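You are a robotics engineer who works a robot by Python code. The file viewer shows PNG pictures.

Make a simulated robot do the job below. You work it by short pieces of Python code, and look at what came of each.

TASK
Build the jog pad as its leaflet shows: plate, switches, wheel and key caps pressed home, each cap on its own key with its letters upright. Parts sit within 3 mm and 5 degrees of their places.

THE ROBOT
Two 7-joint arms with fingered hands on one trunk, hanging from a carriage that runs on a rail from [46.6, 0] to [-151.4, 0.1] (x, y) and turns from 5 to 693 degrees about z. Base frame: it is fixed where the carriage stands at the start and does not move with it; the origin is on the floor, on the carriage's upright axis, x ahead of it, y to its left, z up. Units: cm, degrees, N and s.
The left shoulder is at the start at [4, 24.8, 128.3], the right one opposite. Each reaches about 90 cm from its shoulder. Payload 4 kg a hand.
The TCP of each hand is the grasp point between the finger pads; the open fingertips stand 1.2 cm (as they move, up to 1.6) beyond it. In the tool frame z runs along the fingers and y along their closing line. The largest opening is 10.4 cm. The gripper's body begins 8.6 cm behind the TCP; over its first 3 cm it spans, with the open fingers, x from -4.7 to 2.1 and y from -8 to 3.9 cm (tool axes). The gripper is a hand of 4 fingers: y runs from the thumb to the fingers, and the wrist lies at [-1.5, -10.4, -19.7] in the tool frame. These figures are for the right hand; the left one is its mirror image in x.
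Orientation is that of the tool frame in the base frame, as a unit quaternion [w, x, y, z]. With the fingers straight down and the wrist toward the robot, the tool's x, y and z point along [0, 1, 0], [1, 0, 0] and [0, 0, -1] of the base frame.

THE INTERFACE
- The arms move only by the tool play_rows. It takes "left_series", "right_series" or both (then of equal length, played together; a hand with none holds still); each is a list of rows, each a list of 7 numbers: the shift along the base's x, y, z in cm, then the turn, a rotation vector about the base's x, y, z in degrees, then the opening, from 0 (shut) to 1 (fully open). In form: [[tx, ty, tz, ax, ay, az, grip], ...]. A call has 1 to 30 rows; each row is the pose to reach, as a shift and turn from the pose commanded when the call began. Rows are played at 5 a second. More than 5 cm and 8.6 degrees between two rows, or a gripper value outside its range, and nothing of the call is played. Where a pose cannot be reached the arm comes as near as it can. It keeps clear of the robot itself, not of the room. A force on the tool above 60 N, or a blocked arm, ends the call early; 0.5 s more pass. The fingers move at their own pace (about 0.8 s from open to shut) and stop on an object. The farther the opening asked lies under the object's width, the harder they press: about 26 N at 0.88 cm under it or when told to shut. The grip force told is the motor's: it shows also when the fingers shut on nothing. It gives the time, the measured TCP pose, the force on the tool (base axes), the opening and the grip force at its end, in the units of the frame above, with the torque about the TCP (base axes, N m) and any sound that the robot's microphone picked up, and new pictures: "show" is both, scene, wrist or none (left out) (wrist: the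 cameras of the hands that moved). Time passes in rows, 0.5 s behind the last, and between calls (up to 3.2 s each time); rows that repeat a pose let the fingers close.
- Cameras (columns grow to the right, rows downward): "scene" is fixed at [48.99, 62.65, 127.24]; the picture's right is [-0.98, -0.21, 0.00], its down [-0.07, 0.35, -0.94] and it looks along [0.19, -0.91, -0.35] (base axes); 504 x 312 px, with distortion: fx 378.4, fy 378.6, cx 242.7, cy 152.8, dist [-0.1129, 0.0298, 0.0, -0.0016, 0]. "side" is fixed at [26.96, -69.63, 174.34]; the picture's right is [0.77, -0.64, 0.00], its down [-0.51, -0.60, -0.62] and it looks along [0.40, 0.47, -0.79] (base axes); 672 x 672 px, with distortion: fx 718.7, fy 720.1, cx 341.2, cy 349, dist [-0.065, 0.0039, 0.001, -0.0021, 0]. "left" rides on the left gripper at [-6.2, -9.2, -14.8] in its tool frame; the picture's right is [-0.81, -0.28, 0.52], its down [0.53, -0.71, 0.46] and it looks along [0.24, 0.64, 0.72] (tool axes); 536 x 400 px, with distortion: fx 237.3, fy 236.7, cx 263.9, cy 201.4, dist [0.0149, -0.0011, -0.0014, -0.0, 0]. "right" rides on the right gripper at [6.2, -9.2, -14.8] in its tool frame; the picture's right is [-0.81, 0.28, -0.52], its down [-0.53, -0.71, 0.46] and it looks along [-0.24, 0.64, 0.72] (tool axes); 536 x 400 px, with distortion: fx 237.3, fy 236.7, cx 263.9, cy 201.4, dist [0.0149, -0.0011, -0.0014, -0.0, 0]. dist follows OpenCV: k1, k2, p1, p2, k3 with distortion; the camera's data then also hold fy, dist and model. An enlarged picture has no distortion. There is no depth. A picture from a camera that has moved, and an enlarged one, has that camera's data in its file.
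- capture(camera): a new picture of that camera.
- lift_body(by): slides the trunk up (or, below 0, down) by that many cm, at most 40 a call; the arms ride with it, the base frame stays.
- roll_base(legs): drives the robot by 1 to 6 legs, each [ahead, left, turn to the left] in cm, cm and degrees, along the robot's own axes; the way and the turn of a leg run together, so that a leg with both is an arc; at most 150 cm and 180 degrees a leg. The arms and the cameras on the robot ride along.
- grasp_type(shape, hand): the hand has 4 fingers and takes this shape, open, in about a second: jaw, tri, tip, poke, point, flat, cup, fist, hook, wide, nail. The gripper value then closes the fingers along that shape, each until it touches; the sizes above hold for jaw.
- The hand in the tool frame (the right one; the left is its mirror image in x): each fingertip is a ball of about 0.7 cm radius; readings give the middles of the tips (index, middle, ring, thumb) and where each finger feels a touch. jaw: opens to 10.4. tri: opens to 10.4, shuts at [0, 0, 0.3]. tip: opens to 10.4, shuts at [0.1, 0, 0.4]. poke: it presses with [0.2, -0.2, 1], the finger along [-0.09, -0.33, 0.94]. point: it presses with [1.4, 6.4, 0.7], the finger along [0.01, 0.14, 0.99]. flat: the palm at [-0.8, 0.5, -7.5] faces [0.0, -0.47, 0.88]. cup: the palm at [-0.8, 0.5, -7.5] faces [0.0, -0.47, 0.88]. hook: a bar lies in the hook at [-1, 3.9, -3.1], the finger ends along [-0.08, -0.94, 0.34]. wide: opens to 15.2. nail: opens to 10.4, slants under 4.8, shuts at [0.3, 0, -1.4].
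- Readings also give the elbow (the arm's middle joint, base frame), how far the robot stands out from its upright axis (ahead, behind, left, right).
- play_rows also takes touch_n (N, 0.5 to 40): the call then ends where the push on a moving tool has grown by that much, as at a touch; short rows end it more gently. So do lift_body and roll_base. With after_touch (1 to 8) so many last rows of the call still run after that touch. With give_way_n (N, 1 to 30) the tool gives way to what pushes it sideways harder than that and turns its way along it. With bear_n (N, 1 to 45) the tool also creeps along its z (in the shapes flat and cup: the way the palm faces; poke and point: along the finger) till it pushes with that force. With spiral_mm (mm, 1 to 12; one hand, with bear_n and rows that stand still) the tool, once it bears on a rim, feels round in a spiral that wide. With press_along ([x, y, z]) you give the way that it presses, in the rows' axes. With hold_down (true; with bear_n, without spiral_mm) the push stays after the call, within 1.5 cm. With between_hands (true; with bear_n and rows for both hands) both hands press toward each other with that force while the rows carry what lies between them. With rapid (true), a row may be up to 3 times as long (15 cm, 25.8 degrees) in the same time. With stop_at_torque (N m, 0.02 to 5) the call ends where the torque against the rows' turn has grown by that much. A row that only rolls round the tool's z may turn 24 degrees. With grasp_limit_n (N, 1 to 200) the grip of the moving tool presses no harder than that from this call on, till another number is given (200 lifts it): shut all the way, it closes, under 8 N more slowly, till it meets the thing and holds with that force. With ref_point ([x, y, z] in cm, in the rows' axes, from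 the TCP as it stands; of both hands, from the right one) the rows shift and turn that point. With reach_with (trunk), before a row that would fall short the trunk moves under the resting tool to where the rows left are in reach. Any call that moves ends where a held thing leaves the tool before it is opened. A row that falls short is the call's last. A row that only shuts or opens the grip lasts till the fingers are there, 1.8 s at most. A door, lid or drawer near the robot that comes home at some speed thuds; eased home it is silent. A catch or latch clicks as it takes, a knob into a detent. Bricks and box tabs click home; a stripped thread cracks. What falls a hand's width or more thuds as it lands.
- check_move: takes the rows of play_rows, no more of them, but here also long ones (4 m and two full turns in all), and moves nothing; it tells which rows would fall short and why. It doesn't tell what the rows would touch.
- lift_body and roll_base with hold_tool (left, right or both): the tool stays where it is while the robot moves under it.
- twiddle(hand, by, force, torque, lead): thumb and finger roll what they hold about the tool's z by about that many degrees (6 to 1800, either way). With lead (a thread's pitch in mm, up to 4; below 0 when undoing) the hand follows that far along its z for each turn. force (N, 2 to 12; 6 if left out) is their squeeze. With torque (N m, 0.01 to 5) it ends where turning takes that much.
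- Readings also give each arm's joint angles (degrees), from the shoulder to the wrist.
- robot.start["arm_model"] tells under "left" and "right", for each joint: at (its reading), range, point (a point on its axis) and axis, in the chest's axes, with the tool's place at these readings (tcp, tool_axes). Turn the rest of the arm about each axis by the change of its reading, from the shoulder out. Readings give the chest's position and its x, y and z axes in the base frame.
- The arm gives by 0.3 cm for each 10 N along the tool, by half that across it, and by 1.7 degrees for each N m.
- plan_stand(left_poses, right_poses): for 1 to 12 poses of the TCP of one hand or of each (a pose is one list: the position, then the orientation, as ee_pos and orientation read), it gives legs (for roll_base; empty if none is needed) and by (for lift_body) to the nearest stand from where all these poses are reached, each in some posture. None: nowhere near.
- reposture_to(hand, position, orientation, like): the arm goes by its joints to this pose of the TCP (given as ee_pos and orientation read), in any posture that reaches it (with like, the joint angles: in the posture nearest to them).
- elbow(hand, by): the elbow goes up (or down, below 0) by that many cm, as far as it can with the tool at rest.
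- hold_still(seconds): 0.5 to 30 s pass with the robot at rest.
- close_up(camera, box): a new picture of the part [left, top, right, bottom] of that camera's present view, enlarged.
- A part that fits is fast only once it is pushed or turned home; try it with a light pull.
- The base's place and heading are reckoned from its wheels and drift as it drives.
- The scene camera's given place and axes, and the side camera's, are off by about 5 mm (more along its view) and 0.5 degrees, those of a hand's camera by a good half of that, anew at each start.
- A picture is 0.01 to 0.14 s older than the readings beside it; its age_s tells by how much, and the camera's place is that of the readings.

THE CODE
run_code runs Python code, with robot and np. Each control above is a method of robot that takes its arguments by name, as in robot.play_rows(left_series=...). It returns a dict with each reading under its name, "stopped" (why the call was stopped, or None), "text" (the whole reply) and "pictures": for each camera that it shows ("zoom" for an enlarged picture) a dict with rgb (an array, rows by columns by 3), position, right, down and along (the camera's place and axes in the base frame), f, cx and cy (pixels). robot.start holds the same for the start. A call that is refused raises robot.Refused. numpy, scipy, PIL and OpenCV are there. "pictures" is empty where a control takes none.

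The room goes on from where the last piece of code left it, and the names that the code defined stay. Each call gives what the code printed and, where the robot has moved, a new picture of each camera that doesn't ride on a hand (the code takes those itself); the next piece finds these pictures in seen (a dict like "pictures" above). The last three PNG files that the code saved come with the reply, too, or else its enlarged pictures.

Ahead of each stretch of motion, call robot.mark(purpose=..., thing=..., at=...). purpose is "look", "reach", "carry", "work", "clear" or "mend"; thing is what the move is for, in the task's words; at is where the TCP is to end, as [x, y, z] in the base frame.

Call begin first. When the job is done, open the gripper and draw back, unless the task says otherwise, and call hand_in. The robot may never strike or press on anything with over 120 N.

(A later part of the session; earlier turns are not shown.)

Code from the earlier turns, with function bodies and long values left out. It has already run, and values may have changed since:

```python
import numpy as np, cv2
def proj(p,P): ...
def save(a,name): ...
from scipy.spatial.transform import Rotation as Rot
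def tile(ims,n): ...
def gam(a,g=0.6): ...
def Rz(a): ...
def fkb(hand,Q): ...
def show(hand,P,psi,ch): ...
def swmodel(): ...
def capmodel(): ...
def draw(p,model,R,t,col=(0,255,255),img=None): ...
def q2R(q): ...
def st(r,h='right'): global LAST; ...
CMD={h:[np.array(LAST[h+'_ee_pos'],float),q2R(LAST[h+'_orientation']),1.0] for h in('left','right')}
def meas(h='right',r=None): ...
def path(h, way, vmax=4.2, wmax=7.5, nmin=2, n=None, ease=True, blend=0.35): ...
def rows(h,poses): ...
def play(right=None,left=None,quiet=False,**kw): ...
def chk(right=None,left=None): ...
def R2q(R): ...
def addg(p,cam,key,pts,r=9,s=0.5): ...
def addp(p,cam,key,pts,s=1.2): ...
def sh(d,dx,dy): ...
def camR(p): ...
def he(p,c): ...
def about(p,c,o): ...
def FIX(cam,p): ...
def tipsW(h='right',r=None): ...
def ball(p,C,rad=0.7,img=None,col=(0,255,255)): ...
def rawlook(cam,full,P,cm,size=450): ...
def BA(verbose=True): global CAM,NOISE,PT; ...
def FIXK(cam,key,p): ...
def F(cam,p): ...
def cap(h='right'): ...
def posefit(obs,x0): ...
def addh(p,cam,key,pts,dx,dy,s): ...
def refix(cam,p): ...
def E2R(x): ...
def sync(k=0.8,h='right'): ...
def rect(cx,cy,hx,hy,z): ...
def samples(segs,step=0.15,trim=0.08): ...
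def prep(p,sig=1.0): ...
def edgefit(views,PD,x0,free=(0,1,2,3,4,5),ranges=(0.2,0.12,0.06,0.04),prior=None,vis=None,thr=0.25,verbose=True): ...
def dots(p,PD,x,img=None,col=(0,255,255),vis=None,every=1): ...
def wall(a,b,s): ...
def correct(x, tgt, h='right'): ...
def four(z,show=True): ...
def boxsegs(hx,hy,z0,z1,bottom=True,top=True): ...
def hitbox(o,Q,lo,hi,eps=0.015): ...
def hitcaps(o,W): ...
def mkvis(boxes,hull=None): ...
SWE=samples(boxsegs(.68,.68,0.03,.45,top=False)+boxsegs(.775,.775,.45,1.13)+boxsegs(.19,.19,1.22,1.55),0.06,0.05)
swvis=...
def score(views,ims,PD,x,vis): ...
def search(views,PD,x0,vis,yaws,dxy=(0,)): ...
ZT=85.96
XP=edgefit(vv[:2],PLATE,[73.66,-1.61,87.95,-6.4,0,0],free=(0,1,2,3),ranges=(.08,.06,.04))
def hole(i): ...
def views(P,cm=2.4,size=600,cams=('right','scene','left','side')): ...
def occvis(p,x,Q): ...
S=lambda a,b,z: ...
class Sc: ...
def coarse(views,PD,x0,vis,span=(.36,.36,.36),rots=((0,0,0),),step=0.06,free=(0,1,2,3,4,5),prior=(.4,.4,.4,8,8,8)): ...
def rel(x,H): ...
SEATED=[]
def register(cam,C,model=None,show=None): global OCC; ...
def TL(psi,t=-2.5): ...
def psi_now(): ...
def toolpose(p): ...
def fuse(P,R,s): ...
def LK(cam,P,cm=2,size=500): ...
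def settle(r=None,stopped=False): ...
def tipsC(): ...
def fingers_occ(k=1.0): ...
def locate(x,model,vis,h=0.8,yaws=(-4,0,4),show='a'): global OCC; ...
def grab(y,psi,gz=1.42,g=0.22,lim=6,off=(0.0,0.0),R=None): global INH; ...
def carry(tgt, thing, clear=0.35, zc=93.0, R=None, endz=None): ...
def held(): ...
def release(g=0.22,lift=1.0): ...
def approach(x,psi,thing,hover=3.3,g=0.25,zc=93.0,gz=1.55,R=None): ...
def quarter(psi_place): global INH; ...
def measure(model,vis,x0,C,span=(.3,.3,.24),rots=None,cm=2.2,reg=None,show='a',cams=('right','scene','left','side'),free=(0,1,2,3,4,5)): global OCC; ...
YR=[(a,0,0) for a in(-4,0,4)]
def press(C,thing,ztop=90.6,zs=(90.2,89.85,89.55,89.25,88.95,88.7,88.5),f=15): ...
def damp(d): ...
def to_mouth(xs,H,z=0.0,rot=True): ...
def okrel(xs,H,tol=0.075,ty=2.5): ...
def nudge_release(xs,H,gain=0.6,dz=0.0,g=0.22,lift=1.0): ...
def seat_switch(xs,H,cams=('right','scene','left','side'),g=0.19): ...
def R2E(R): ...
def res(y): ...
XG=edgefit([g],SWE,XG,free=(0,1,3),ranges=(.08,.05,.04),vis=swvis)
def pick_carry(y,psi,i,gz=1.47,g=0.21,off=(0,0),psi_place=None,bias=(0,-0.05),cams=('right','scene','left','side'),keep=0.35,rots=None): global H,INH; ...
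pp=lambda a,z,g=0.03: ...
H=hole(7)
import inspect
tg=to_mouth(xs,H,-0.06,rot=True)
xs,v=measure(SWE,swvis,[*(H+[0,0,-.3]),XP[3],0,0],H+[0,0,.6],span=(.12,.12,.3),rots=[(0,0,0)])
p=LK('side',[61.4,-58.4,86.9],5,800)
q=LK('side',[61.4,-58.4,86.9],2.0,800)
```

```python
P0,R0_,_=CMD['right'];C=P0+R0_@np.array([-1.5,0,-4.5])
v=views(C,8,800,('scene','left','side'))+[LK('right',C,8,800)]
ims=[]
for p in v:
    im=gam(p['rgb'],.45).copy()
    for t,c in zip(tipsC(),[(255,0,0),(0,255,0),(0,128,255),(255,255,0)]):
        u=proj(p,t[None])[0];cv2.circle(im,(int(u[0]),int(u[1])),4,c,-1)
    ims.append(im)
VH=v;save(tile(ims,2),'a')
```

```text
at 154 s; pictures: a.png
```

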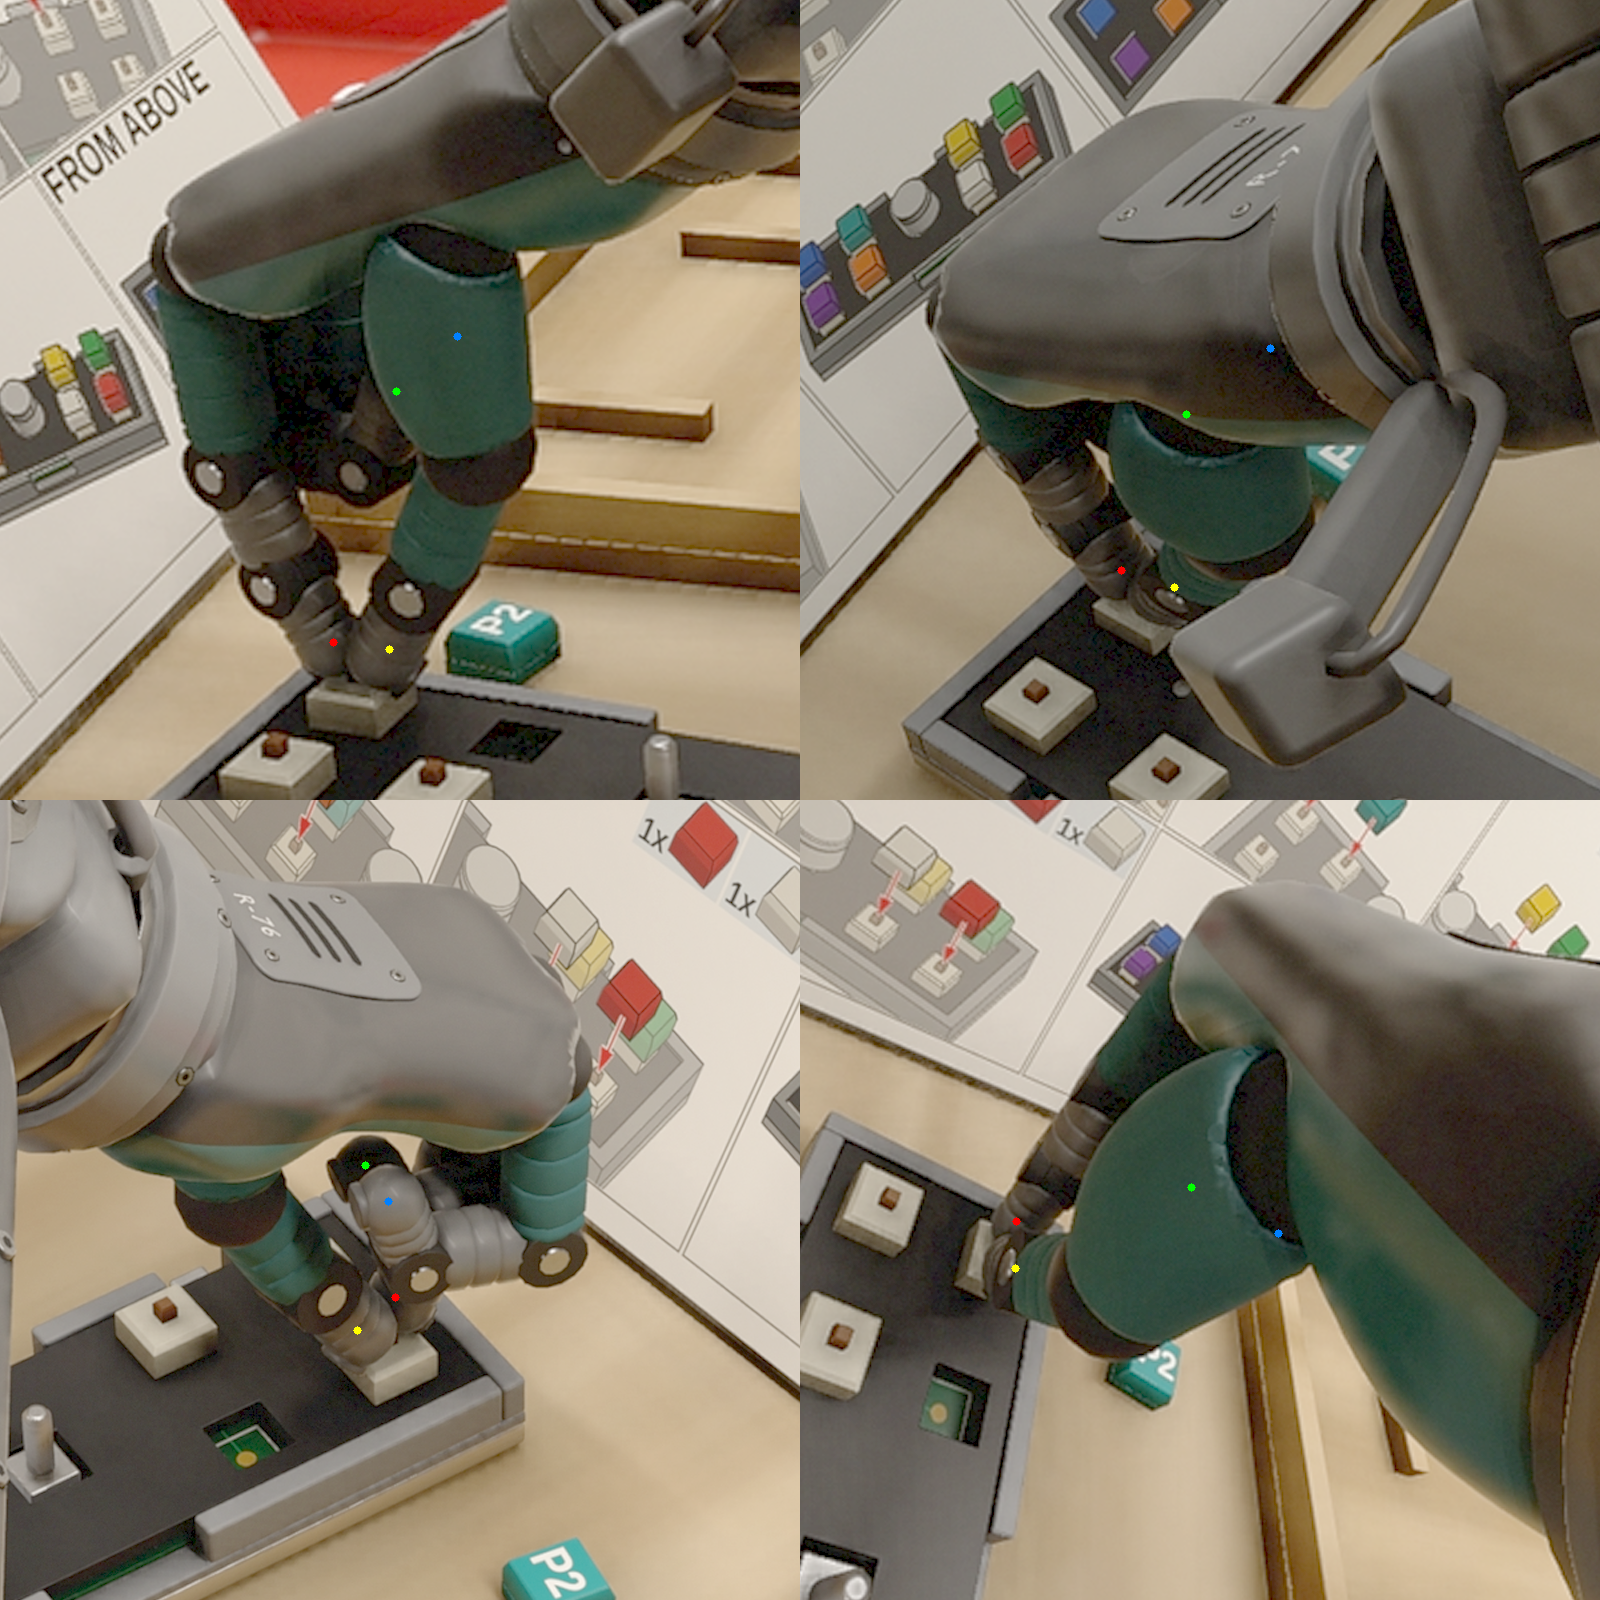

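```python
p=VH[2]
def ray(p,u,v):
    d=p['along']+p['right']*(u-p['cx'])/p['f']+p['down']*(v-p['cy'])/p['f'];return d/np.linalg.norm(d)
o=(p['position']-P0)@R0_
for nm,(u,v) in dict(DIP=(423,478),PIP=(553,459),palmcorner=(560,320),wrist=(120,330)).items():
    d=ray(p,u,v)@R0_
    print(nm,[np.round(o+d*(x-o[0])/d[0],2) for x in(-3.2,-3.6,-4.0,-4.5)])
print(LAST['right_fingertips'])
for th in (48,52,56,60,65):
    t=np.radians(th);print(th,[round(x*np.sin(t)-z*np.cos(t)-r+0.35*np.cos(t),2) for x,z,r in((-2.7,-3.9,.72),(-3.0,-4.0,.8),(-1.1,-3.4,.75),(-4.7,-7.5,0))])
```

```text
DIP [array([-3.2 , -0.46, -4.07]), array([-3.6 , -0.63, -4.54]), array([-4.  , -0.8 , -5.02]), array([-4.5 , -1.02, -5.61])]
PIP [array([-3.2 ,  2.41, -2.93]), array([-3.6 ,  2.22, -3.41]), array([-4.  ,  2.03, -3.89]), array([-4.5 ,  1.8 , -4.49])]
palmcorner [array([-3.2 ,  2.84, -6.67]), array([-3.6 ,  2.65, -7.13]), array([-4.  ,  2.46, -7.58]), array([-4.5 ,  2.22, -8.16])]
wrist [array([ -3.2 ,  -6.16, -11.49]), array([ -3.6 ,  -6.3 , -11.92]), array([ -4.  ,  -6.44, -12.35]), array([ -4.5 ,  -6.62, -12.89])]
[[0.23, 0.36, 0.2], [-0.83, -0.38, -5.12], [-2.47, -0.68, -5.73], [-0.13, -0.73, 0.21]]
48 [np.float64(0.12), np.float64(-0.12), np.float64(0.94), np.float64(1.76)]
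52 [np.float64(-0.23), np.float64(-0.49), np.float64(0.69), np.float64(1.13)]
56 [np.float64(-0.58), np.float64(-0.85), np.float64(0.44), np.float64(0.49)]
60 [np.float64(-0.93), np.float64(-1.22), np.float64(0.17), np.float64(-0.15)]
65 [np.float64(-1.37), np.float64(-1.68), np.float64(-0.16), np.float64(-0.94)]
at 154 s; pictures: none, as the robot has not moved
```

```python
def RL(psi,th,t=-2.5):
    # hand at heading psi, rolled by th about the pinch line (th>0: ring side down, pointing to the left)
    y=Rz(psi)@np.array([1.,0,0]);return Rot.from_rotvec(y*np.radians(th)).as_matrix()@TL(psi,t)
print(RL(0,45)[:,2],TL(0)[:,1])
print({k:[j['range'] for j in v['joints']] if isinstance(v,dict) and 'joints' in v else v for k,v in robot.start['arm_model'].items() if k=='right'})
up=(CMD['right'][0]+[0,0,4],CMD['right'][1],0.2)
ch=(np.array([61.45,-58.6,87.4]),TL(12),0.2);cu=(ch[0]+[0,0,6],TL(12),0.2)
H6=hole(6)
for psi in(-7,15,35):
  for spot in([70,-10.5,87.2],[66,-23,88.1]):
    print('---',psi,spot)
    chk([up,cu,ch,cu,(np.array(spot),TL(psi),.2),(np.array(spot),RL(psi,-45),.2),(H6+[0,0,5],RL(-7,0),.2),(H6+[0,0,1.2],RL(-7,45),.2)])
chk([up,cu,ch,cu,(np.array([70,-10.5,87.2]),RL(-7,55),.2)])
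```

```text
[ 0.04  0.71 -0.71] [1.   0.   0.04]
{'right': {'at': [13.11, 131.54, -13.15, 127.5, 104.29, -36.33, 34.53], 'range': [[-66.0, 170.0], [-23.0, 147.0], [-147.0, 147.0], [2.0, 144.0], [-164.0, 164.0], [-115.0, 115.0], [-172.0, 172.0]], 'point': [[4.0, -17.65, 0.0], [4.0, -24.83, 0.0], [2.54, -32.11, 6.29], [2.16, -49.58, 21.13], [13.48, -47.91, 18.87], [34.38, -39.88, 10.52], [37.69, -39.88, 6.13]], 'axis': [[0.0, -1.0, 0.0], [-0.974, 0.0, -0.2268], [-0.1504, -0.7485, 0.6458], [0.0563, 0.6457, 0.7615], [0.8746, 0.3359, -0.3496], [0.4527, -0.8238, 0.341], [0.6019, 0.0002, -0.7986]], 'slides': [False, False, False, False, False, False, False], 'tcp': [44.83, -38.38, -9.21], 'tool_axes': [[-0.0001, 1.0, 0.0002], [1.0, 0.0001, 0.0001], [0.0001, 0.0002, -1.0]]}}
--- -7 [70, -10.5, 87.2]
every row is in reach
right fingertips at the last pose, as now bent (base frame): [[77.8, -3.6, 89.1], [76.2, -7.9, 92.0], [75.7, -9.5, 91.4], [76.7, -3.6, 88.8]]
--- -7 [66, -23, 88.1]
every row is in reach
right fingertips at the last pose, as now bent (base frame): [[77.8, -3.6, 89.1], [76.2, -7.9, 92.0], [75.7, -9.5, 91.4], [76.7, -3.6, 88.8]]
--- 15 [70, -10.5, 87.2]
every row is in reach
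right fingertips at the last pose, as now bent (base frame): [[77.8, -3.6, 89.1], [76.2, -7.9, 92.0], [75.7, -9.5, 91.4], [76.7, -3.6, 88.8]]
--- 15 [66, -23, 88.1]
every row is in reach
right fingertips at the last pose, as now bent (base frame): [[77.8, -3.6, 89.1], [76.2, -7.9, 92.0], [75.7, -9.5, 91.4], [76.7, -3.6, 88.8]]
--- 35 [70, -10.5, 87.2]
every row is in reach
right fingertips at the last pose, as now bent (base frame): [[77.8, -3.6, 89.1], [76.2, -7.9, 92.0], [75.7, -9.5, 91.4], [76.7, -3.6, 88.8]]
--- 35 [66, -23, 88.1]
every row is in reach
right fingertips at the last pose, as now bent (base frame): [[77.8, -3.6, 89.1], [76.2, -7.9, 92.0], [75.7, -9.5, 91.4], [76.7, -3.6, 88.8]]
every row is in reach
right fingertips at the last pose, as now bent (base frame): [[70.4, -10.4, 87.2], [68.7, -15.2, 89.3], [68.2, -16.6, 88.4], [69.3, -10.4, 86.9]]
at 154 s; pictures: scene, side
```

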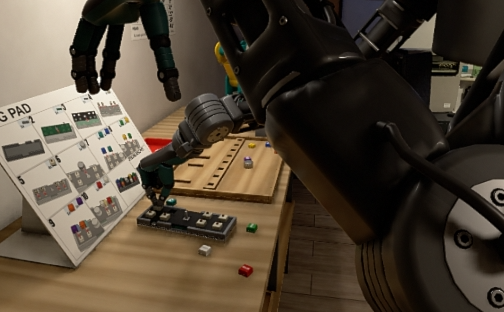

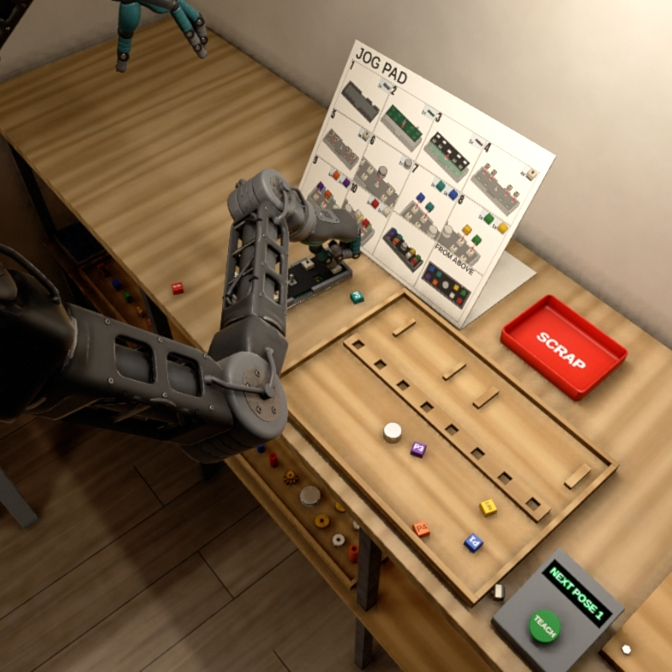

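```python
robot.mark(purpose='reach',thing='switch',at=[61.45,-58.6,87.4])
P0=CMD['right'][0];Pg=np.array([61.45,-58.62,90.2]);Rg=TL(12)
ps=path('right',[(P0+[0,0,1.8],None,0.05),(P0+[-.8,-2,3.6],None,0.1),(Pg+[1,3,3.0],Rg,0.25),(Pg+[0,0,1.2],Rg,.25),(Pg,Rg,0.25)])
print(len(ps));r=play(ps);settle()
OCC=fingers_occ(1.05)
Cc=np.array([61.4,-58.45,86.9])
v=[LK('right',Cc,3.2,800),LK('side',Cc,3.2,800)]
T=tipsC();print(T)
save(tile([dots(p,SWE,XG,vis=swvis) for p in v]+[ball(p,T[3],.75,ball(p,T[0])) for p in (LK('side',CMD['right'][0]+[0,0,-1],5,800),LK('scene',CMD['right'][0]+[0,0,-1],6,800))],2),'a')
```

```text
17
t=158.3 stop=None right P=[ 61.36 -58.67  89.99] ypr=[12.18 -2.68 -0.04] F=[0.2, -0.1, -0.6] M=[0.01, -0.02, 0.02] w=2.7 gf=0.2
    right joints allow a turn about the tool's z of: [10.0, -30.0]
    meas-cmd [-0.09 -0.05 -0.21] [-0.   -0.19  0.18] tips [[0.03, 1.89, 0.37], [-0.95, -0.42, -4.72], [-2.49, -0.74, -5.64], [0.04, -2.1, 0.34]] q [-49.5, 107.7, -16.3, 88.6, 62.5, 19.3, 35.2]
[[ 63.31 -58.23  89.79]
 [ 61.02 -59.71  94.77]
 [ 60.99 -61.29  95.68]
 [ 59.41 -59.05  89.64]]
at 158 s; pictures: scene, side, a.png
```

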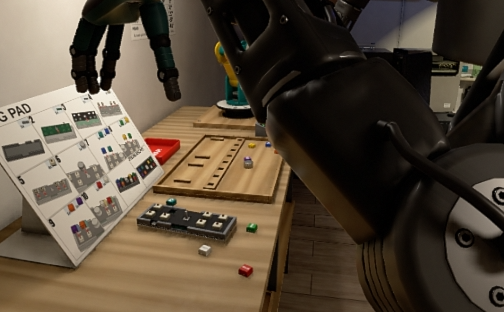

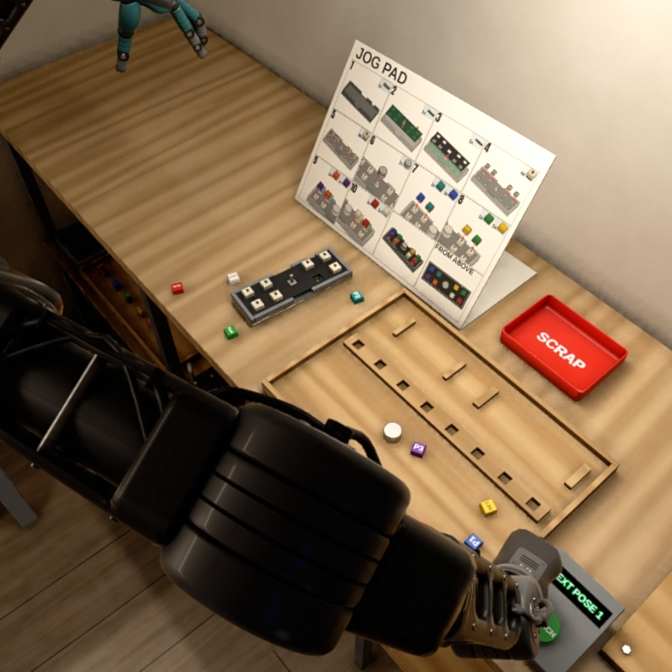

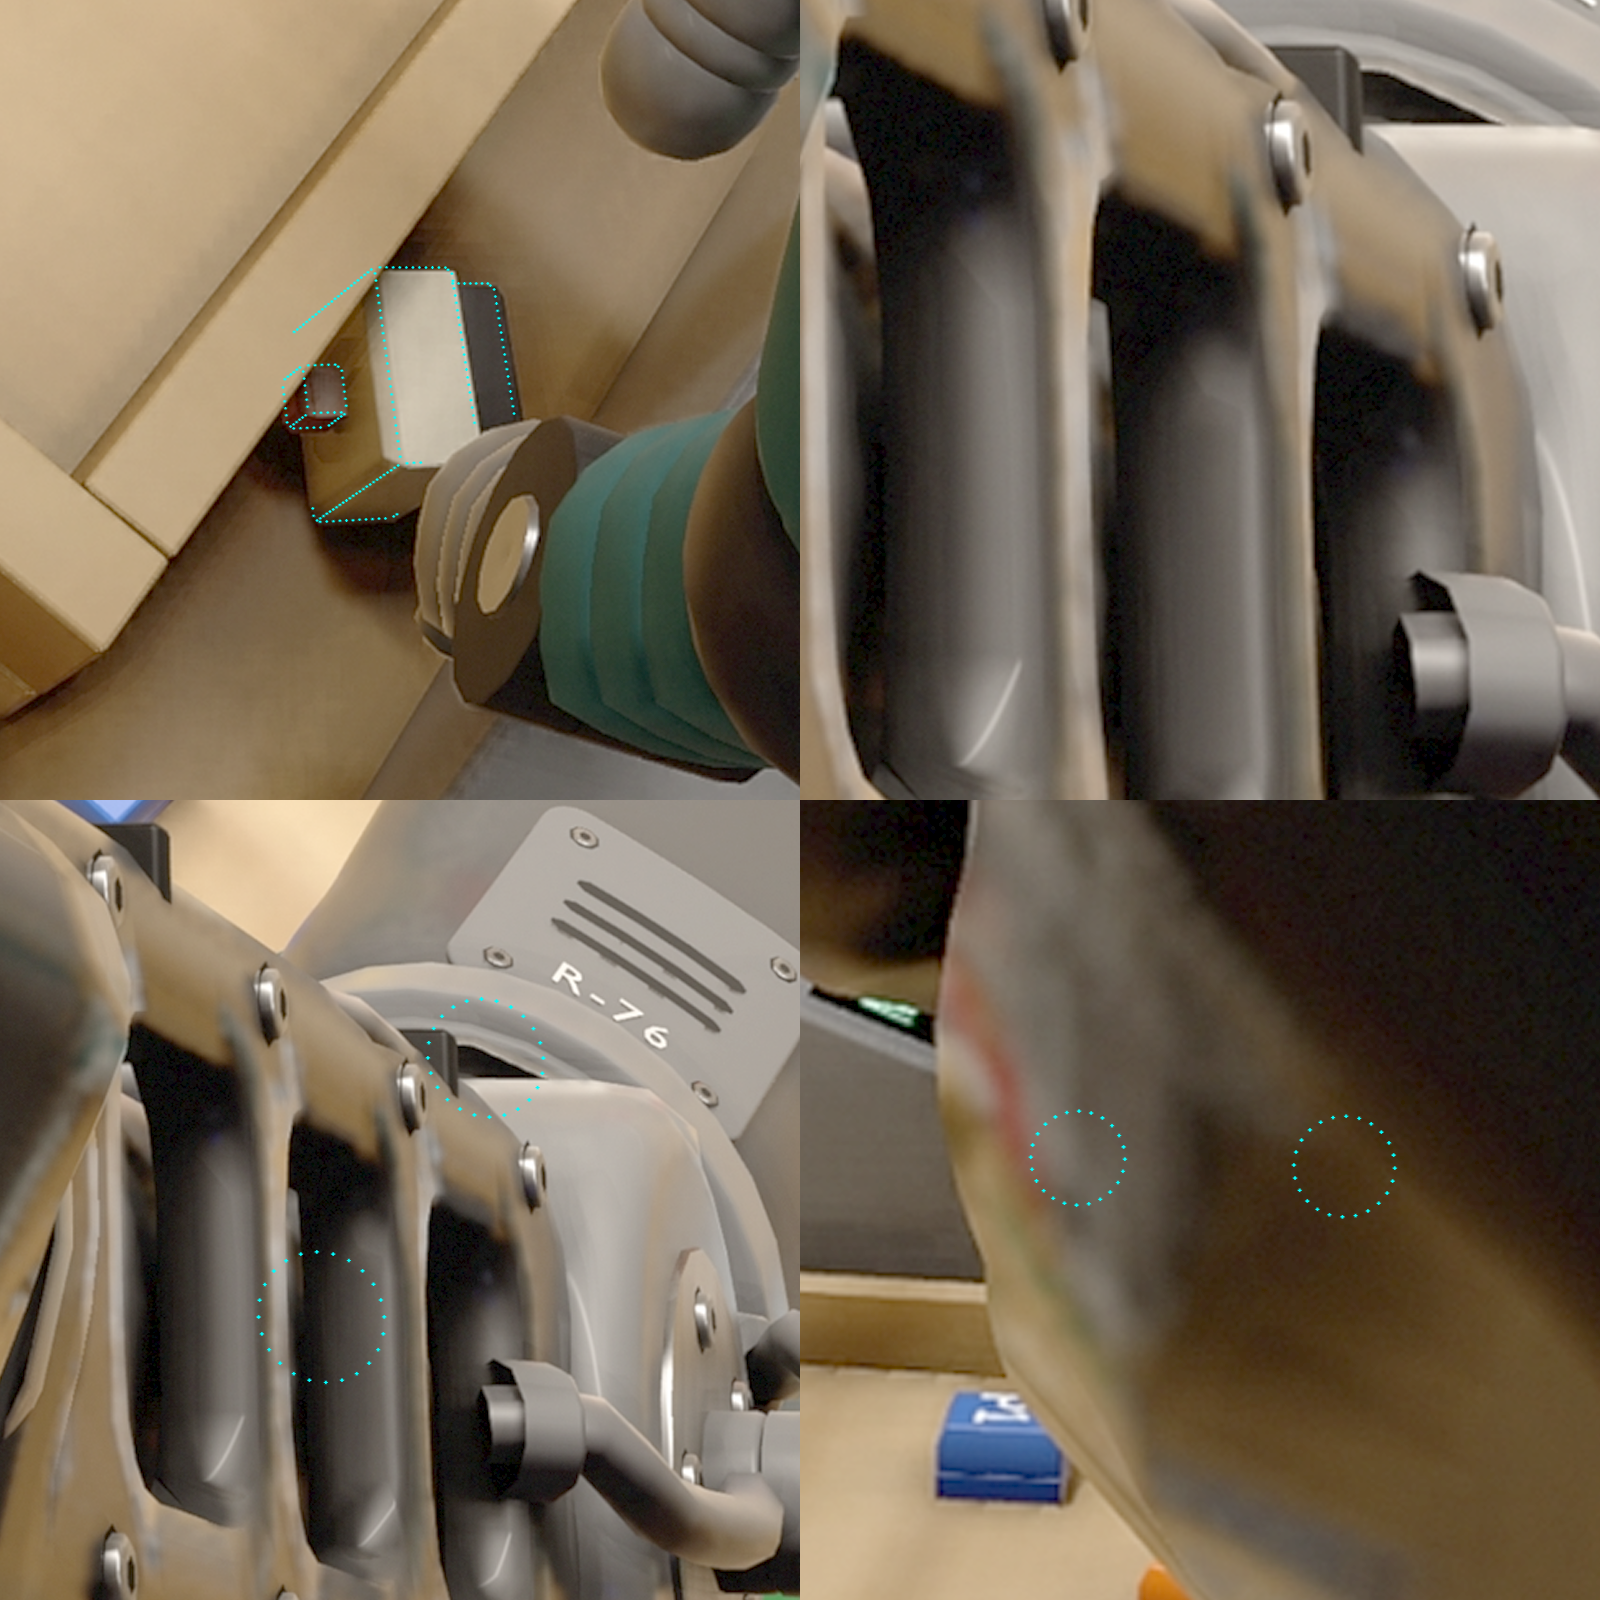

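```python
p=LK('right',Cc,4.5,1000)
y=edgefit([p],SWE,XG,free=(0,1,3),ranges=(.08,.05,.035),vis=swvis);print(y-XG, CMD['right'][0])
im=dots(p,SWE,y,vis=swvis)
def line(im,p,a,b,col=(255,0,0),n=40):
    for u,v in proj(p,np.linspace(a,b,n)): cv2.circle(im,(int(u*16),int(v*16)),16,col,-1,cv2.LINE_AA,4)
line(im,p,[57.79,-57.47,87.95],[67,-57.47,87.95]);line(im,p,[57.79,-57.47,87.95],[57.79,-53,87.95])
line(im,p,[58.25,-60.07,ZT],[68,-60.07,ZT],(0,255,0));line(im,p,[58.2,-60.07,87.87],[69.1,-60.07,91.75],(0,255,0))
save(im,'a')
# keep side views of the caps on the table while the arm is away
SV={k:LK('side',[*c,ZT+.6],2.4,560) for k,c in dict(P2=(79.7,-10.8),RUN=(60,-3.6),HOME=(67.2,6.55),STOP=(58.2,10)).items()}
SC={k:LK('scene',[*c,ZT+.6],2.4,560) for k,c in dict(P2=(79.7,-10.8),RUN=(60,-3.6),HOME=(67.2,6.55),STOP=(58.2,10)).items()}
SL={k:LK('left',[*c,ZT+.6],2.4,560) for k,c in dict(P2=(79.7,-10.8),RUN=(60,-3.6),HOME=(67.2,6.55),STOP=(58.2,10)).items()}
save(tile([cv2.resize(gam(d[k]['rgb'],.7),(440,440)) for d in(SV,SC,SL) for k in d],4),'b')
```

```text
fit [ 61.86 -58.93  86.73  42.62   0.   -90.  ] inliers [148]
[ 0.   -0.04  0.    0.21  0.    0.  ] [ 61.45 -58.66  90.08]
at 158 s; pictures: a.png, b.png
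```

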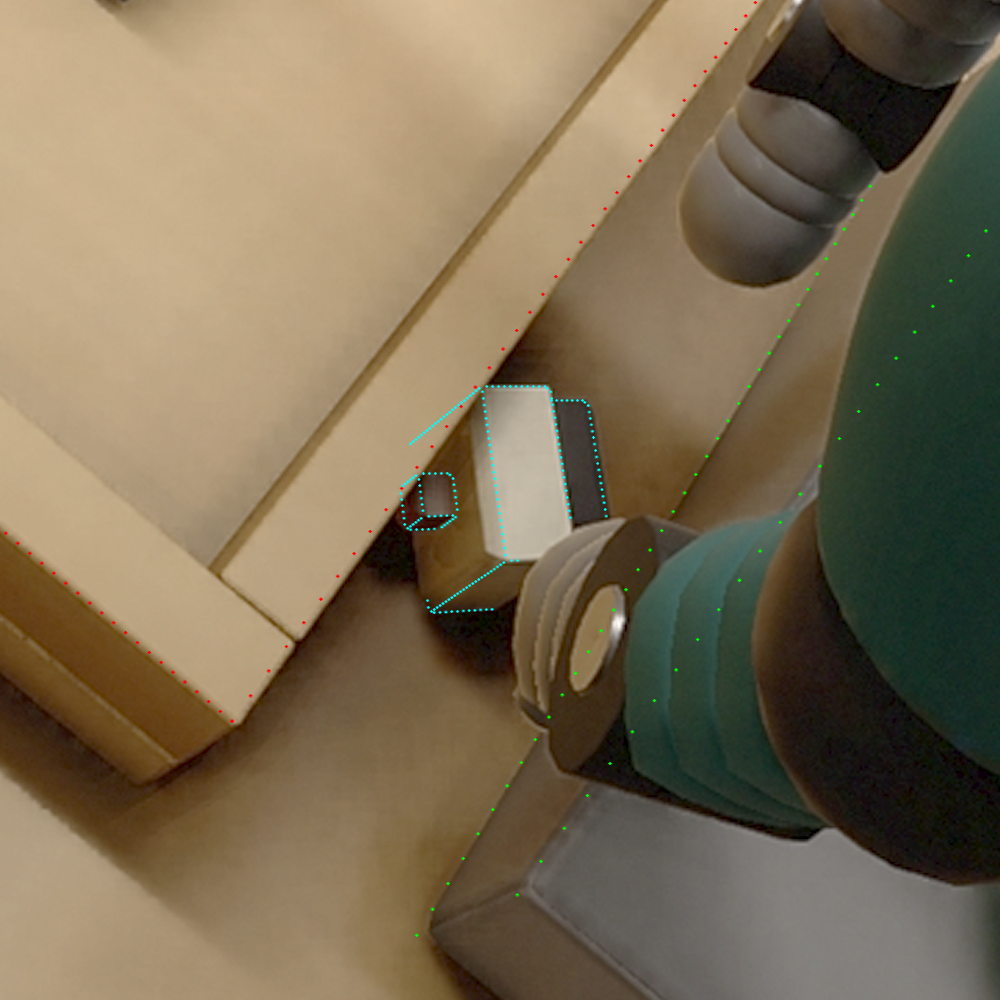

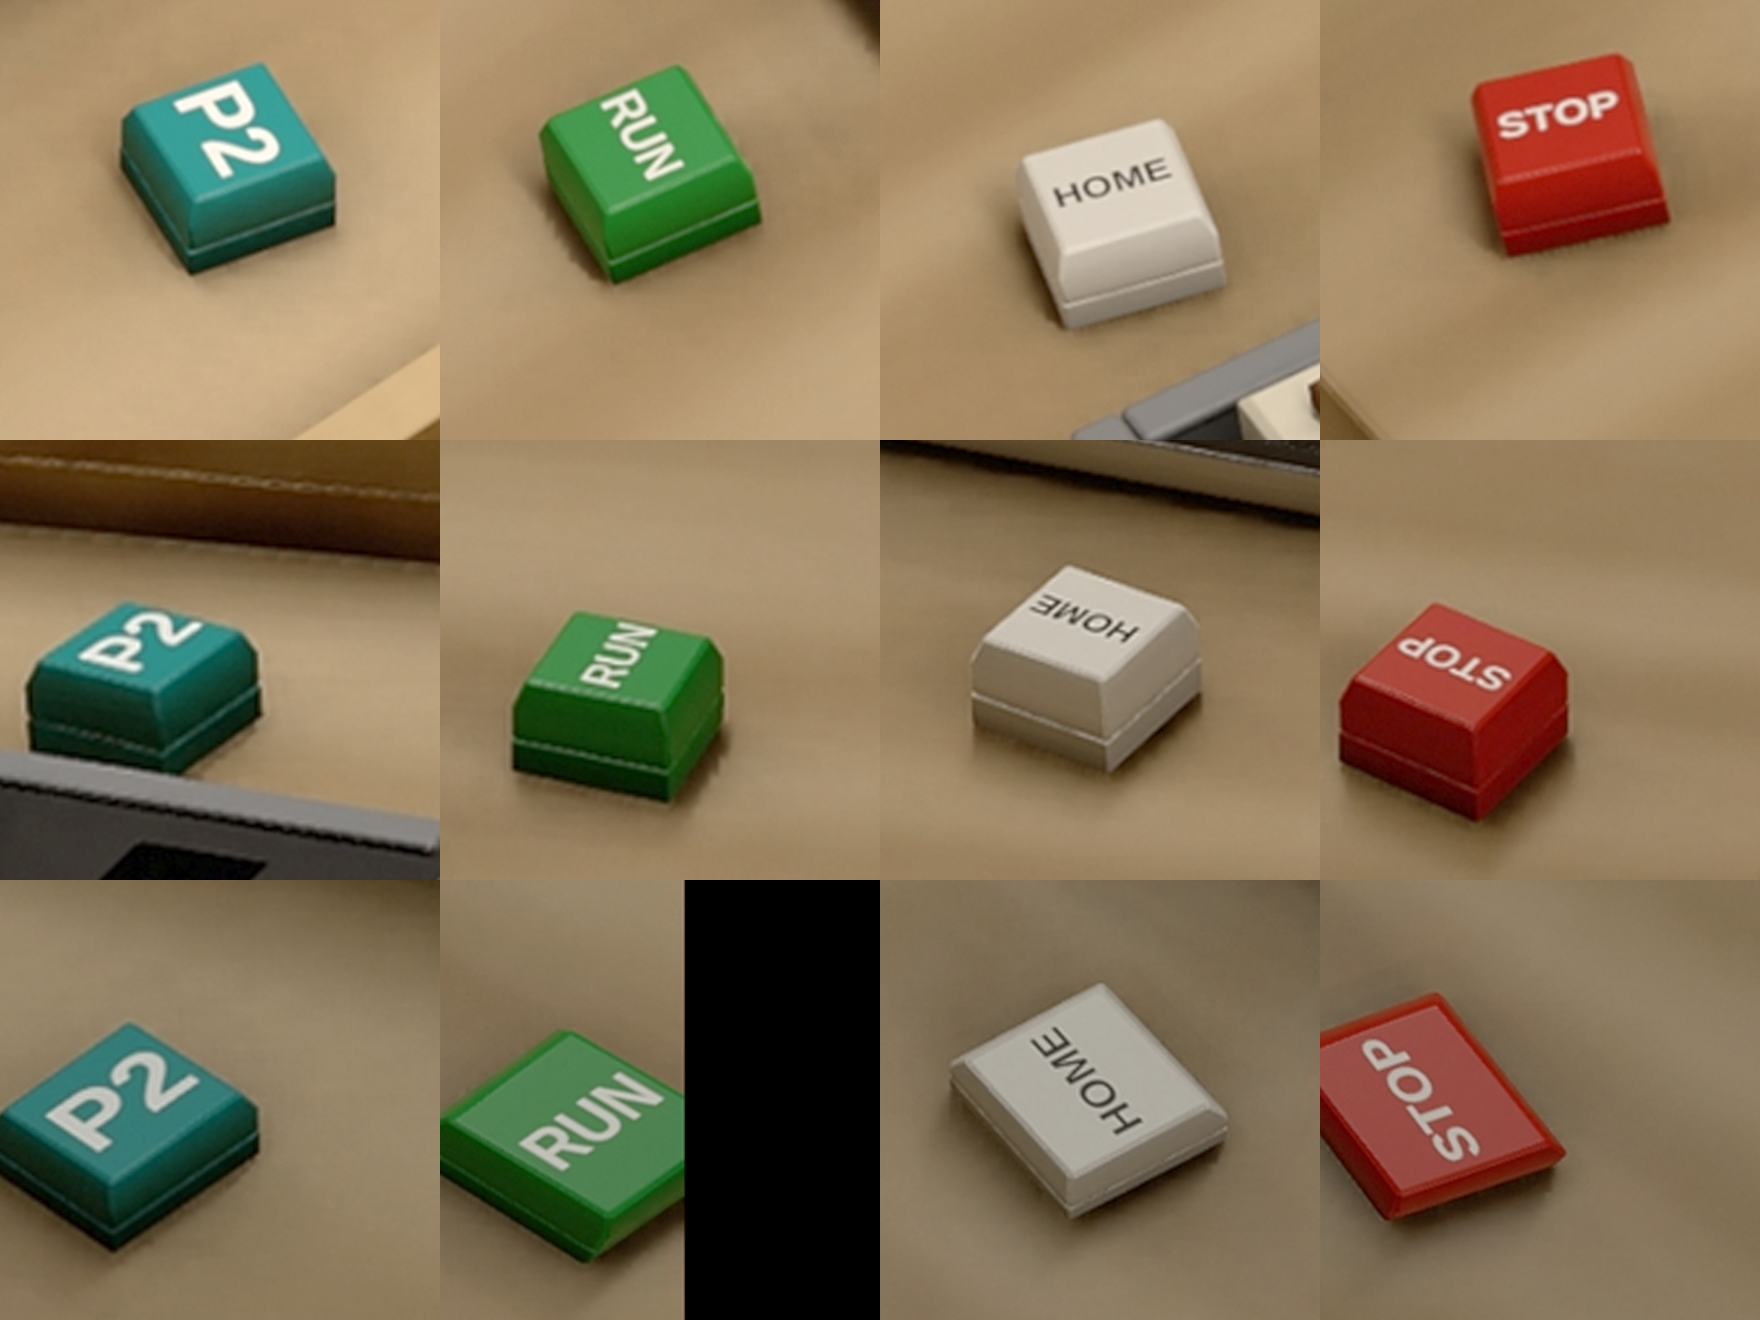

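```python
Pg=np.array([61.55,-58.77,87.5]);Rg=TL(10)
r=play(path('right',[(Pg+[0,0,1.9],Rg,0.23),(Pg,Rg,0.23)],vmax=0.6),touch_n=4);settle(stopped=bool(r['stopped']))
OCC=fingers_occ(1.05);p=LK('right',Cc,3.6,1000);T=tipsC();print(T)
im=dots(p,SWE,y,vis=swvis);line(im,p,[57.79,-57.53,87.95],[67,-57.53,87.95]);line(im,p,[58.25,-60.07,ZT],[68,-60.07,ZT],(0,255,0))
save(im,'a')
```

```text
t=160.0 stop=None right P=[ 61.59 -58.79  87.48] ypr=[10.14 -2.67 -0.16] F=[-0.2, 2.6, 2.1] M=[-0.11, -0.1, 0.05] w=2.42 gf=0.0
    right_touch: [-, [-1.82, 3.23, -2.77], -, -]
    right joints allow a turn about the tool's z of: [240.0, -10.0]
    meas-cmd [ 0.04 -0.02 -0.02] [-0.12 -0.19  0.14] tips [[0.03, 1.89, 0.37], [-0.95, -0.42, -4.72], [-2.5, -0.68, -5.48], [0.01, -1.96, 0.32]] q [-61.7, 103.5, -2.4, 85.6, 62.2, 16.5, 33.5]
[[ 63.47 -58.41  87.2 ]
 [ 61.14 -59.81  92.18]
 [ 61.12 -61.39  92.93]
 [ 59.69 -59.1   87.07]]
at 160 s; pictures: scene, side, a.png
```

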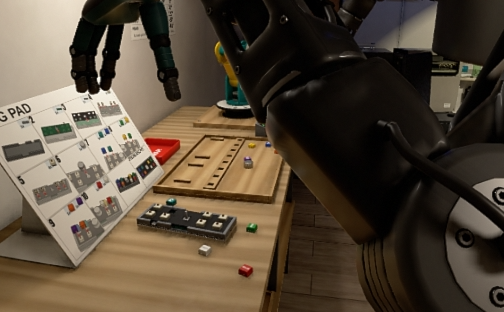

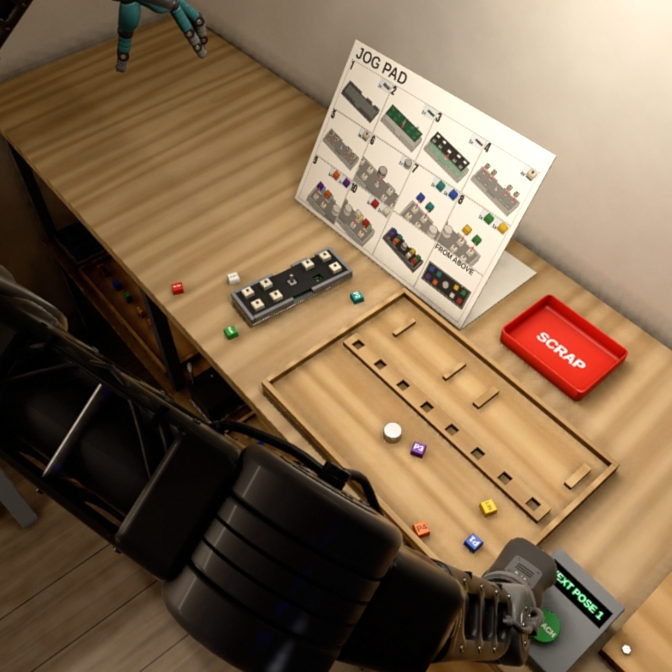

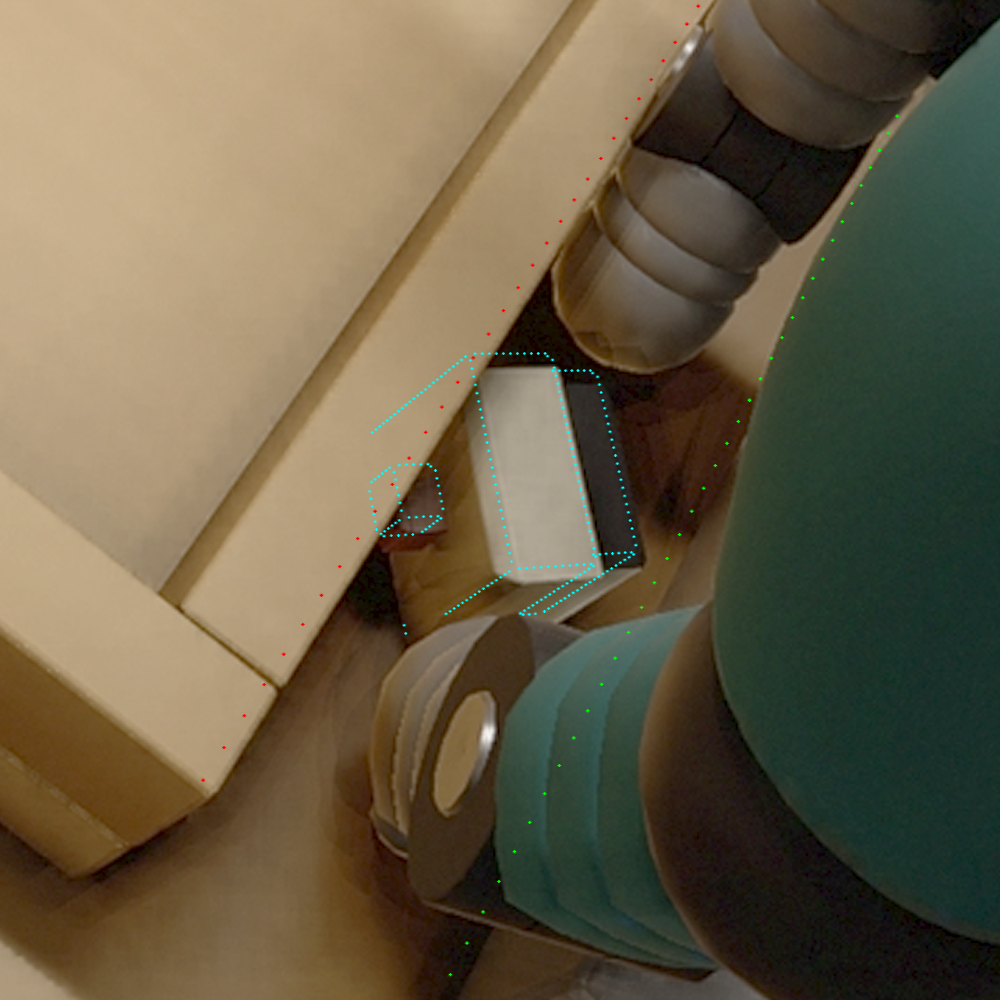

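```python
y2=edgefit([p],SWE,y,free=(0,1,3),ranges=(.15,.08,.05,.035),vis=swvis);print(y2-y)
CMD['right'][0]=CMD['right'][0]-(y2-y)[:3];P0=CMD['right'][0].copy();print(P0,tipsC())
P1=np.array([61.40,P0[1]+0.03,P0[2]-0.03]);R1=TL(14.5)
r=play([(P0+0.5*(P1-P0),TL(12),0.215),(P1,R1,0.19),(P1,R1,0.0)],grasp_limit_n=6)
OCC=fingers_occ(1.05);p=LK('right',Cc,3.0,900)
y3=search([p],SWE,y,swvis,[0],(0,))
best=[]
for a in(0,-6,-12,-18,-24,-30):
    x=y.copy();x[3]+=a;x[:3]+=(E2R(y)-E2R(x))@np.array([0,0,.7])
    sc=Sc([p],SWE,x,swvis,0.035);g=np.arange(-.5,.51,.05);Tt=np.stack(np.meshgrid(g,g,[0],indexing='ij'),-1).reshape(-1,3);s=sc.many(x,Tt);i=np.argmax(s);best.append((s[i],x+[*Tt[i],0,0,0]))
y3=max(best,key=lambda b:b[0])[1];y3=edgefit([p],SWE,y3,free=(0,1,3),ranges=(.08,.05,.035),vis=swvis)
save(dots(p,SWE,y3,vis=swvis),'a')
```

```text
fit [ 61.8  -59.03  86.73  42.44   0.   -90.  ] inliers [168]
[-0.06 -0.1   0.   -0.18  0.    0.  ]
[ 61.66 -58.67  87.48] [[ 63.53 -58.31  87.2 ]
 [ 61.2  -59.71  92.18]
 [ 61.18 -61.28  92.93]
 [ 59.75 -59.    87.07]]
t=161.1 stop=None right P=[ 61.17 -58.89  87.45] ypr=[14.63 -2.36 -0.06] F=[-1.1, 0.0, 1.0] M=[0.02, 0.02, -0.02] w=1.84 gf=2.5
    right_touch: [[0.26, 1.01, 0.14], -, -, [-0.35, -1.73, -0.38]]
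    right joints allow a turn about the tool's z of: [240.0, 0.0]
    meas-cmd [-0.23 -0.25 -0.  ] [-0.09  0.12  0.13] tips [[0.15, 1.3, 0.36], [-0.74, -0.35, -5.4], [-2.48, -0.62, -6.1], [0.16, -1.45, 0.21]] q [-64.0, 107.3, -4.4, 83.6, 59.5, 21.9, 36.6]
fit [ 61.5  -58.85  86.73  35.22   0.   -90.  ] inliers [98]
at 161 s; pictures: scene, side, a.png
```

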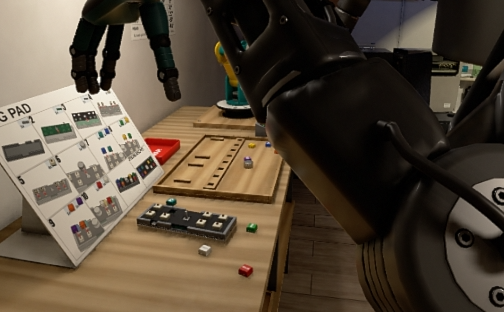

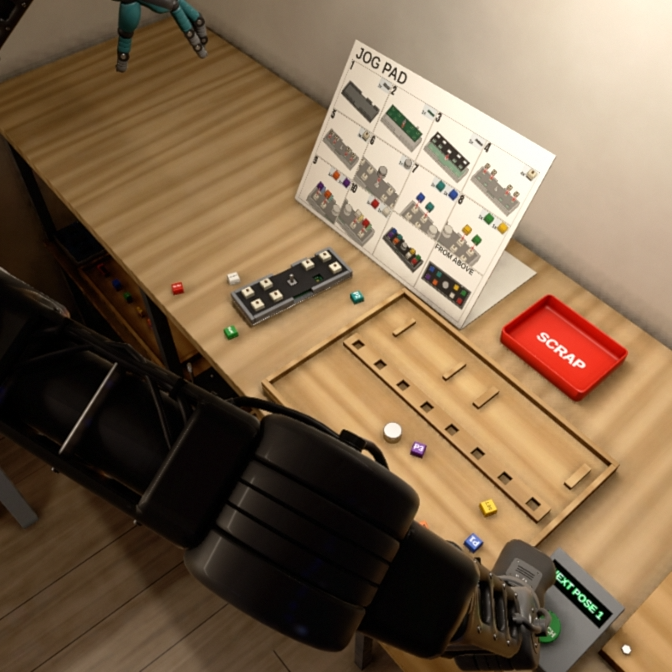

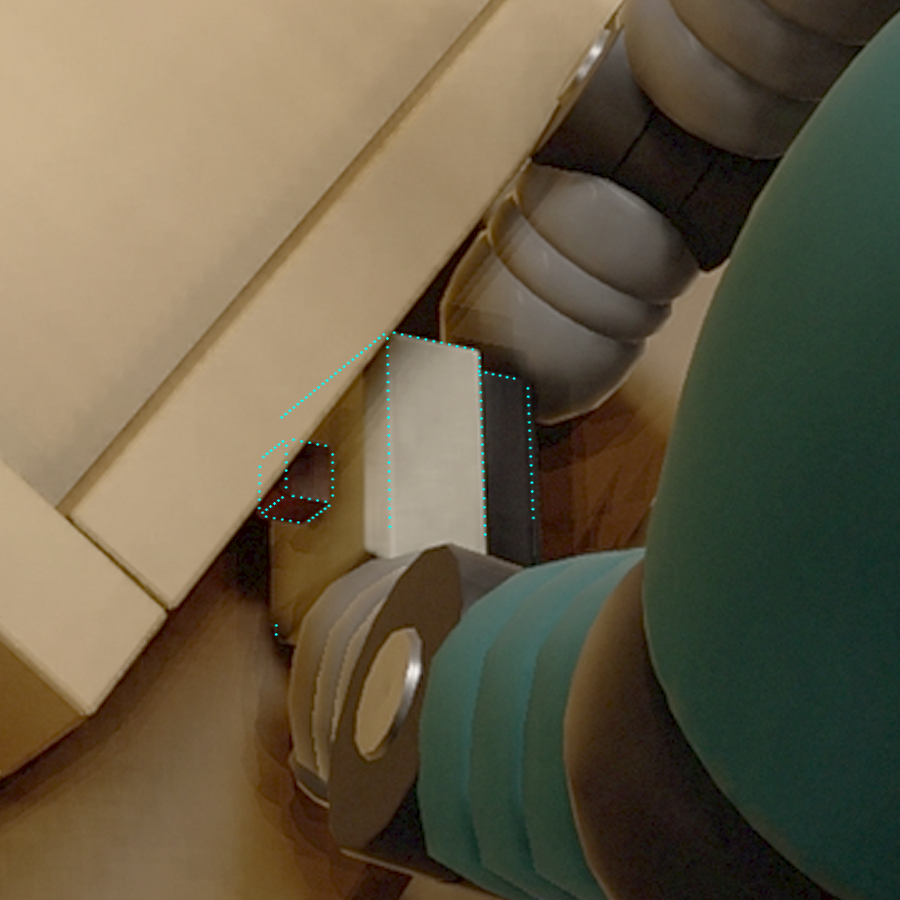

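```python
P0,R0_,_=CMD['right'];INH=(R0_.T@(y3[:3]-P0),R0_.T@E2R(y3));print(INH[0])
SPOT=np.array([73.0,-10.3,87.45])
robot.mark(purpose='carry',thing='switch',at=[float(v) for v in SPOT])
r=play([(P0+[0,0.03*k,z],R0_,0.0) for k,z in((1,.35),(2,1.1),(2,2.1),(3,3.3),(4,4.3))]);settle()
OCC=fingers_occ(1.05);xh=held();p=LK('right',xh[:3],2.6,900)
y4=coarse([p],SWE,xh,swvis,(.3,.3,0),[(a,0,0) for a in(-12,-6,0,6)],free=(0,1,3))
y4=edgefit([p],SWE,y4,ranges=(.08,.05,.035),vis=swvis,prior=[.2,.2,.1,6,6,6]);print(y4-xh)
save(dots(p,SWE,y4,vis=swvis),'a')
```

```text
[-0.23  0.02  0.72]
t=162.5 stop=None right P=[ 61.32 -58.71  91.81] ypr=[14.63 -2.36 -0.06] F=[-0.4, 0.3, 0.2] M=[-0.01, -0.04, 0.01] w=1.58 gf=2.6
    right_touch: [[0.09, 0.73, 0.36], -, -, [0.25, -0.94, 0.28]]
    right joints allow a turn about the tool's z of: [10.0, -40.0]
    meas-cmd [-0.08 -0.19  0.06] [-0.09  0.12  0.13] tips [[0.13, 1.18, 0.32], [-0.74, -0.44, -5.27], [-2.48, -0.62, -6.1], [-0.09, -1.45, 0.16]] q [-45.7, 111.5, -22.0, 89.8, 61.1, 22.5, 37.8]
fit [ 61.48 -58.84  91.05  37.13   0.67 -91.17] inliers [144]
[ 0.    0.01  0.01  1.85  0.61 -1.19]
at 163 s; pictures: scene, side, a.png
```

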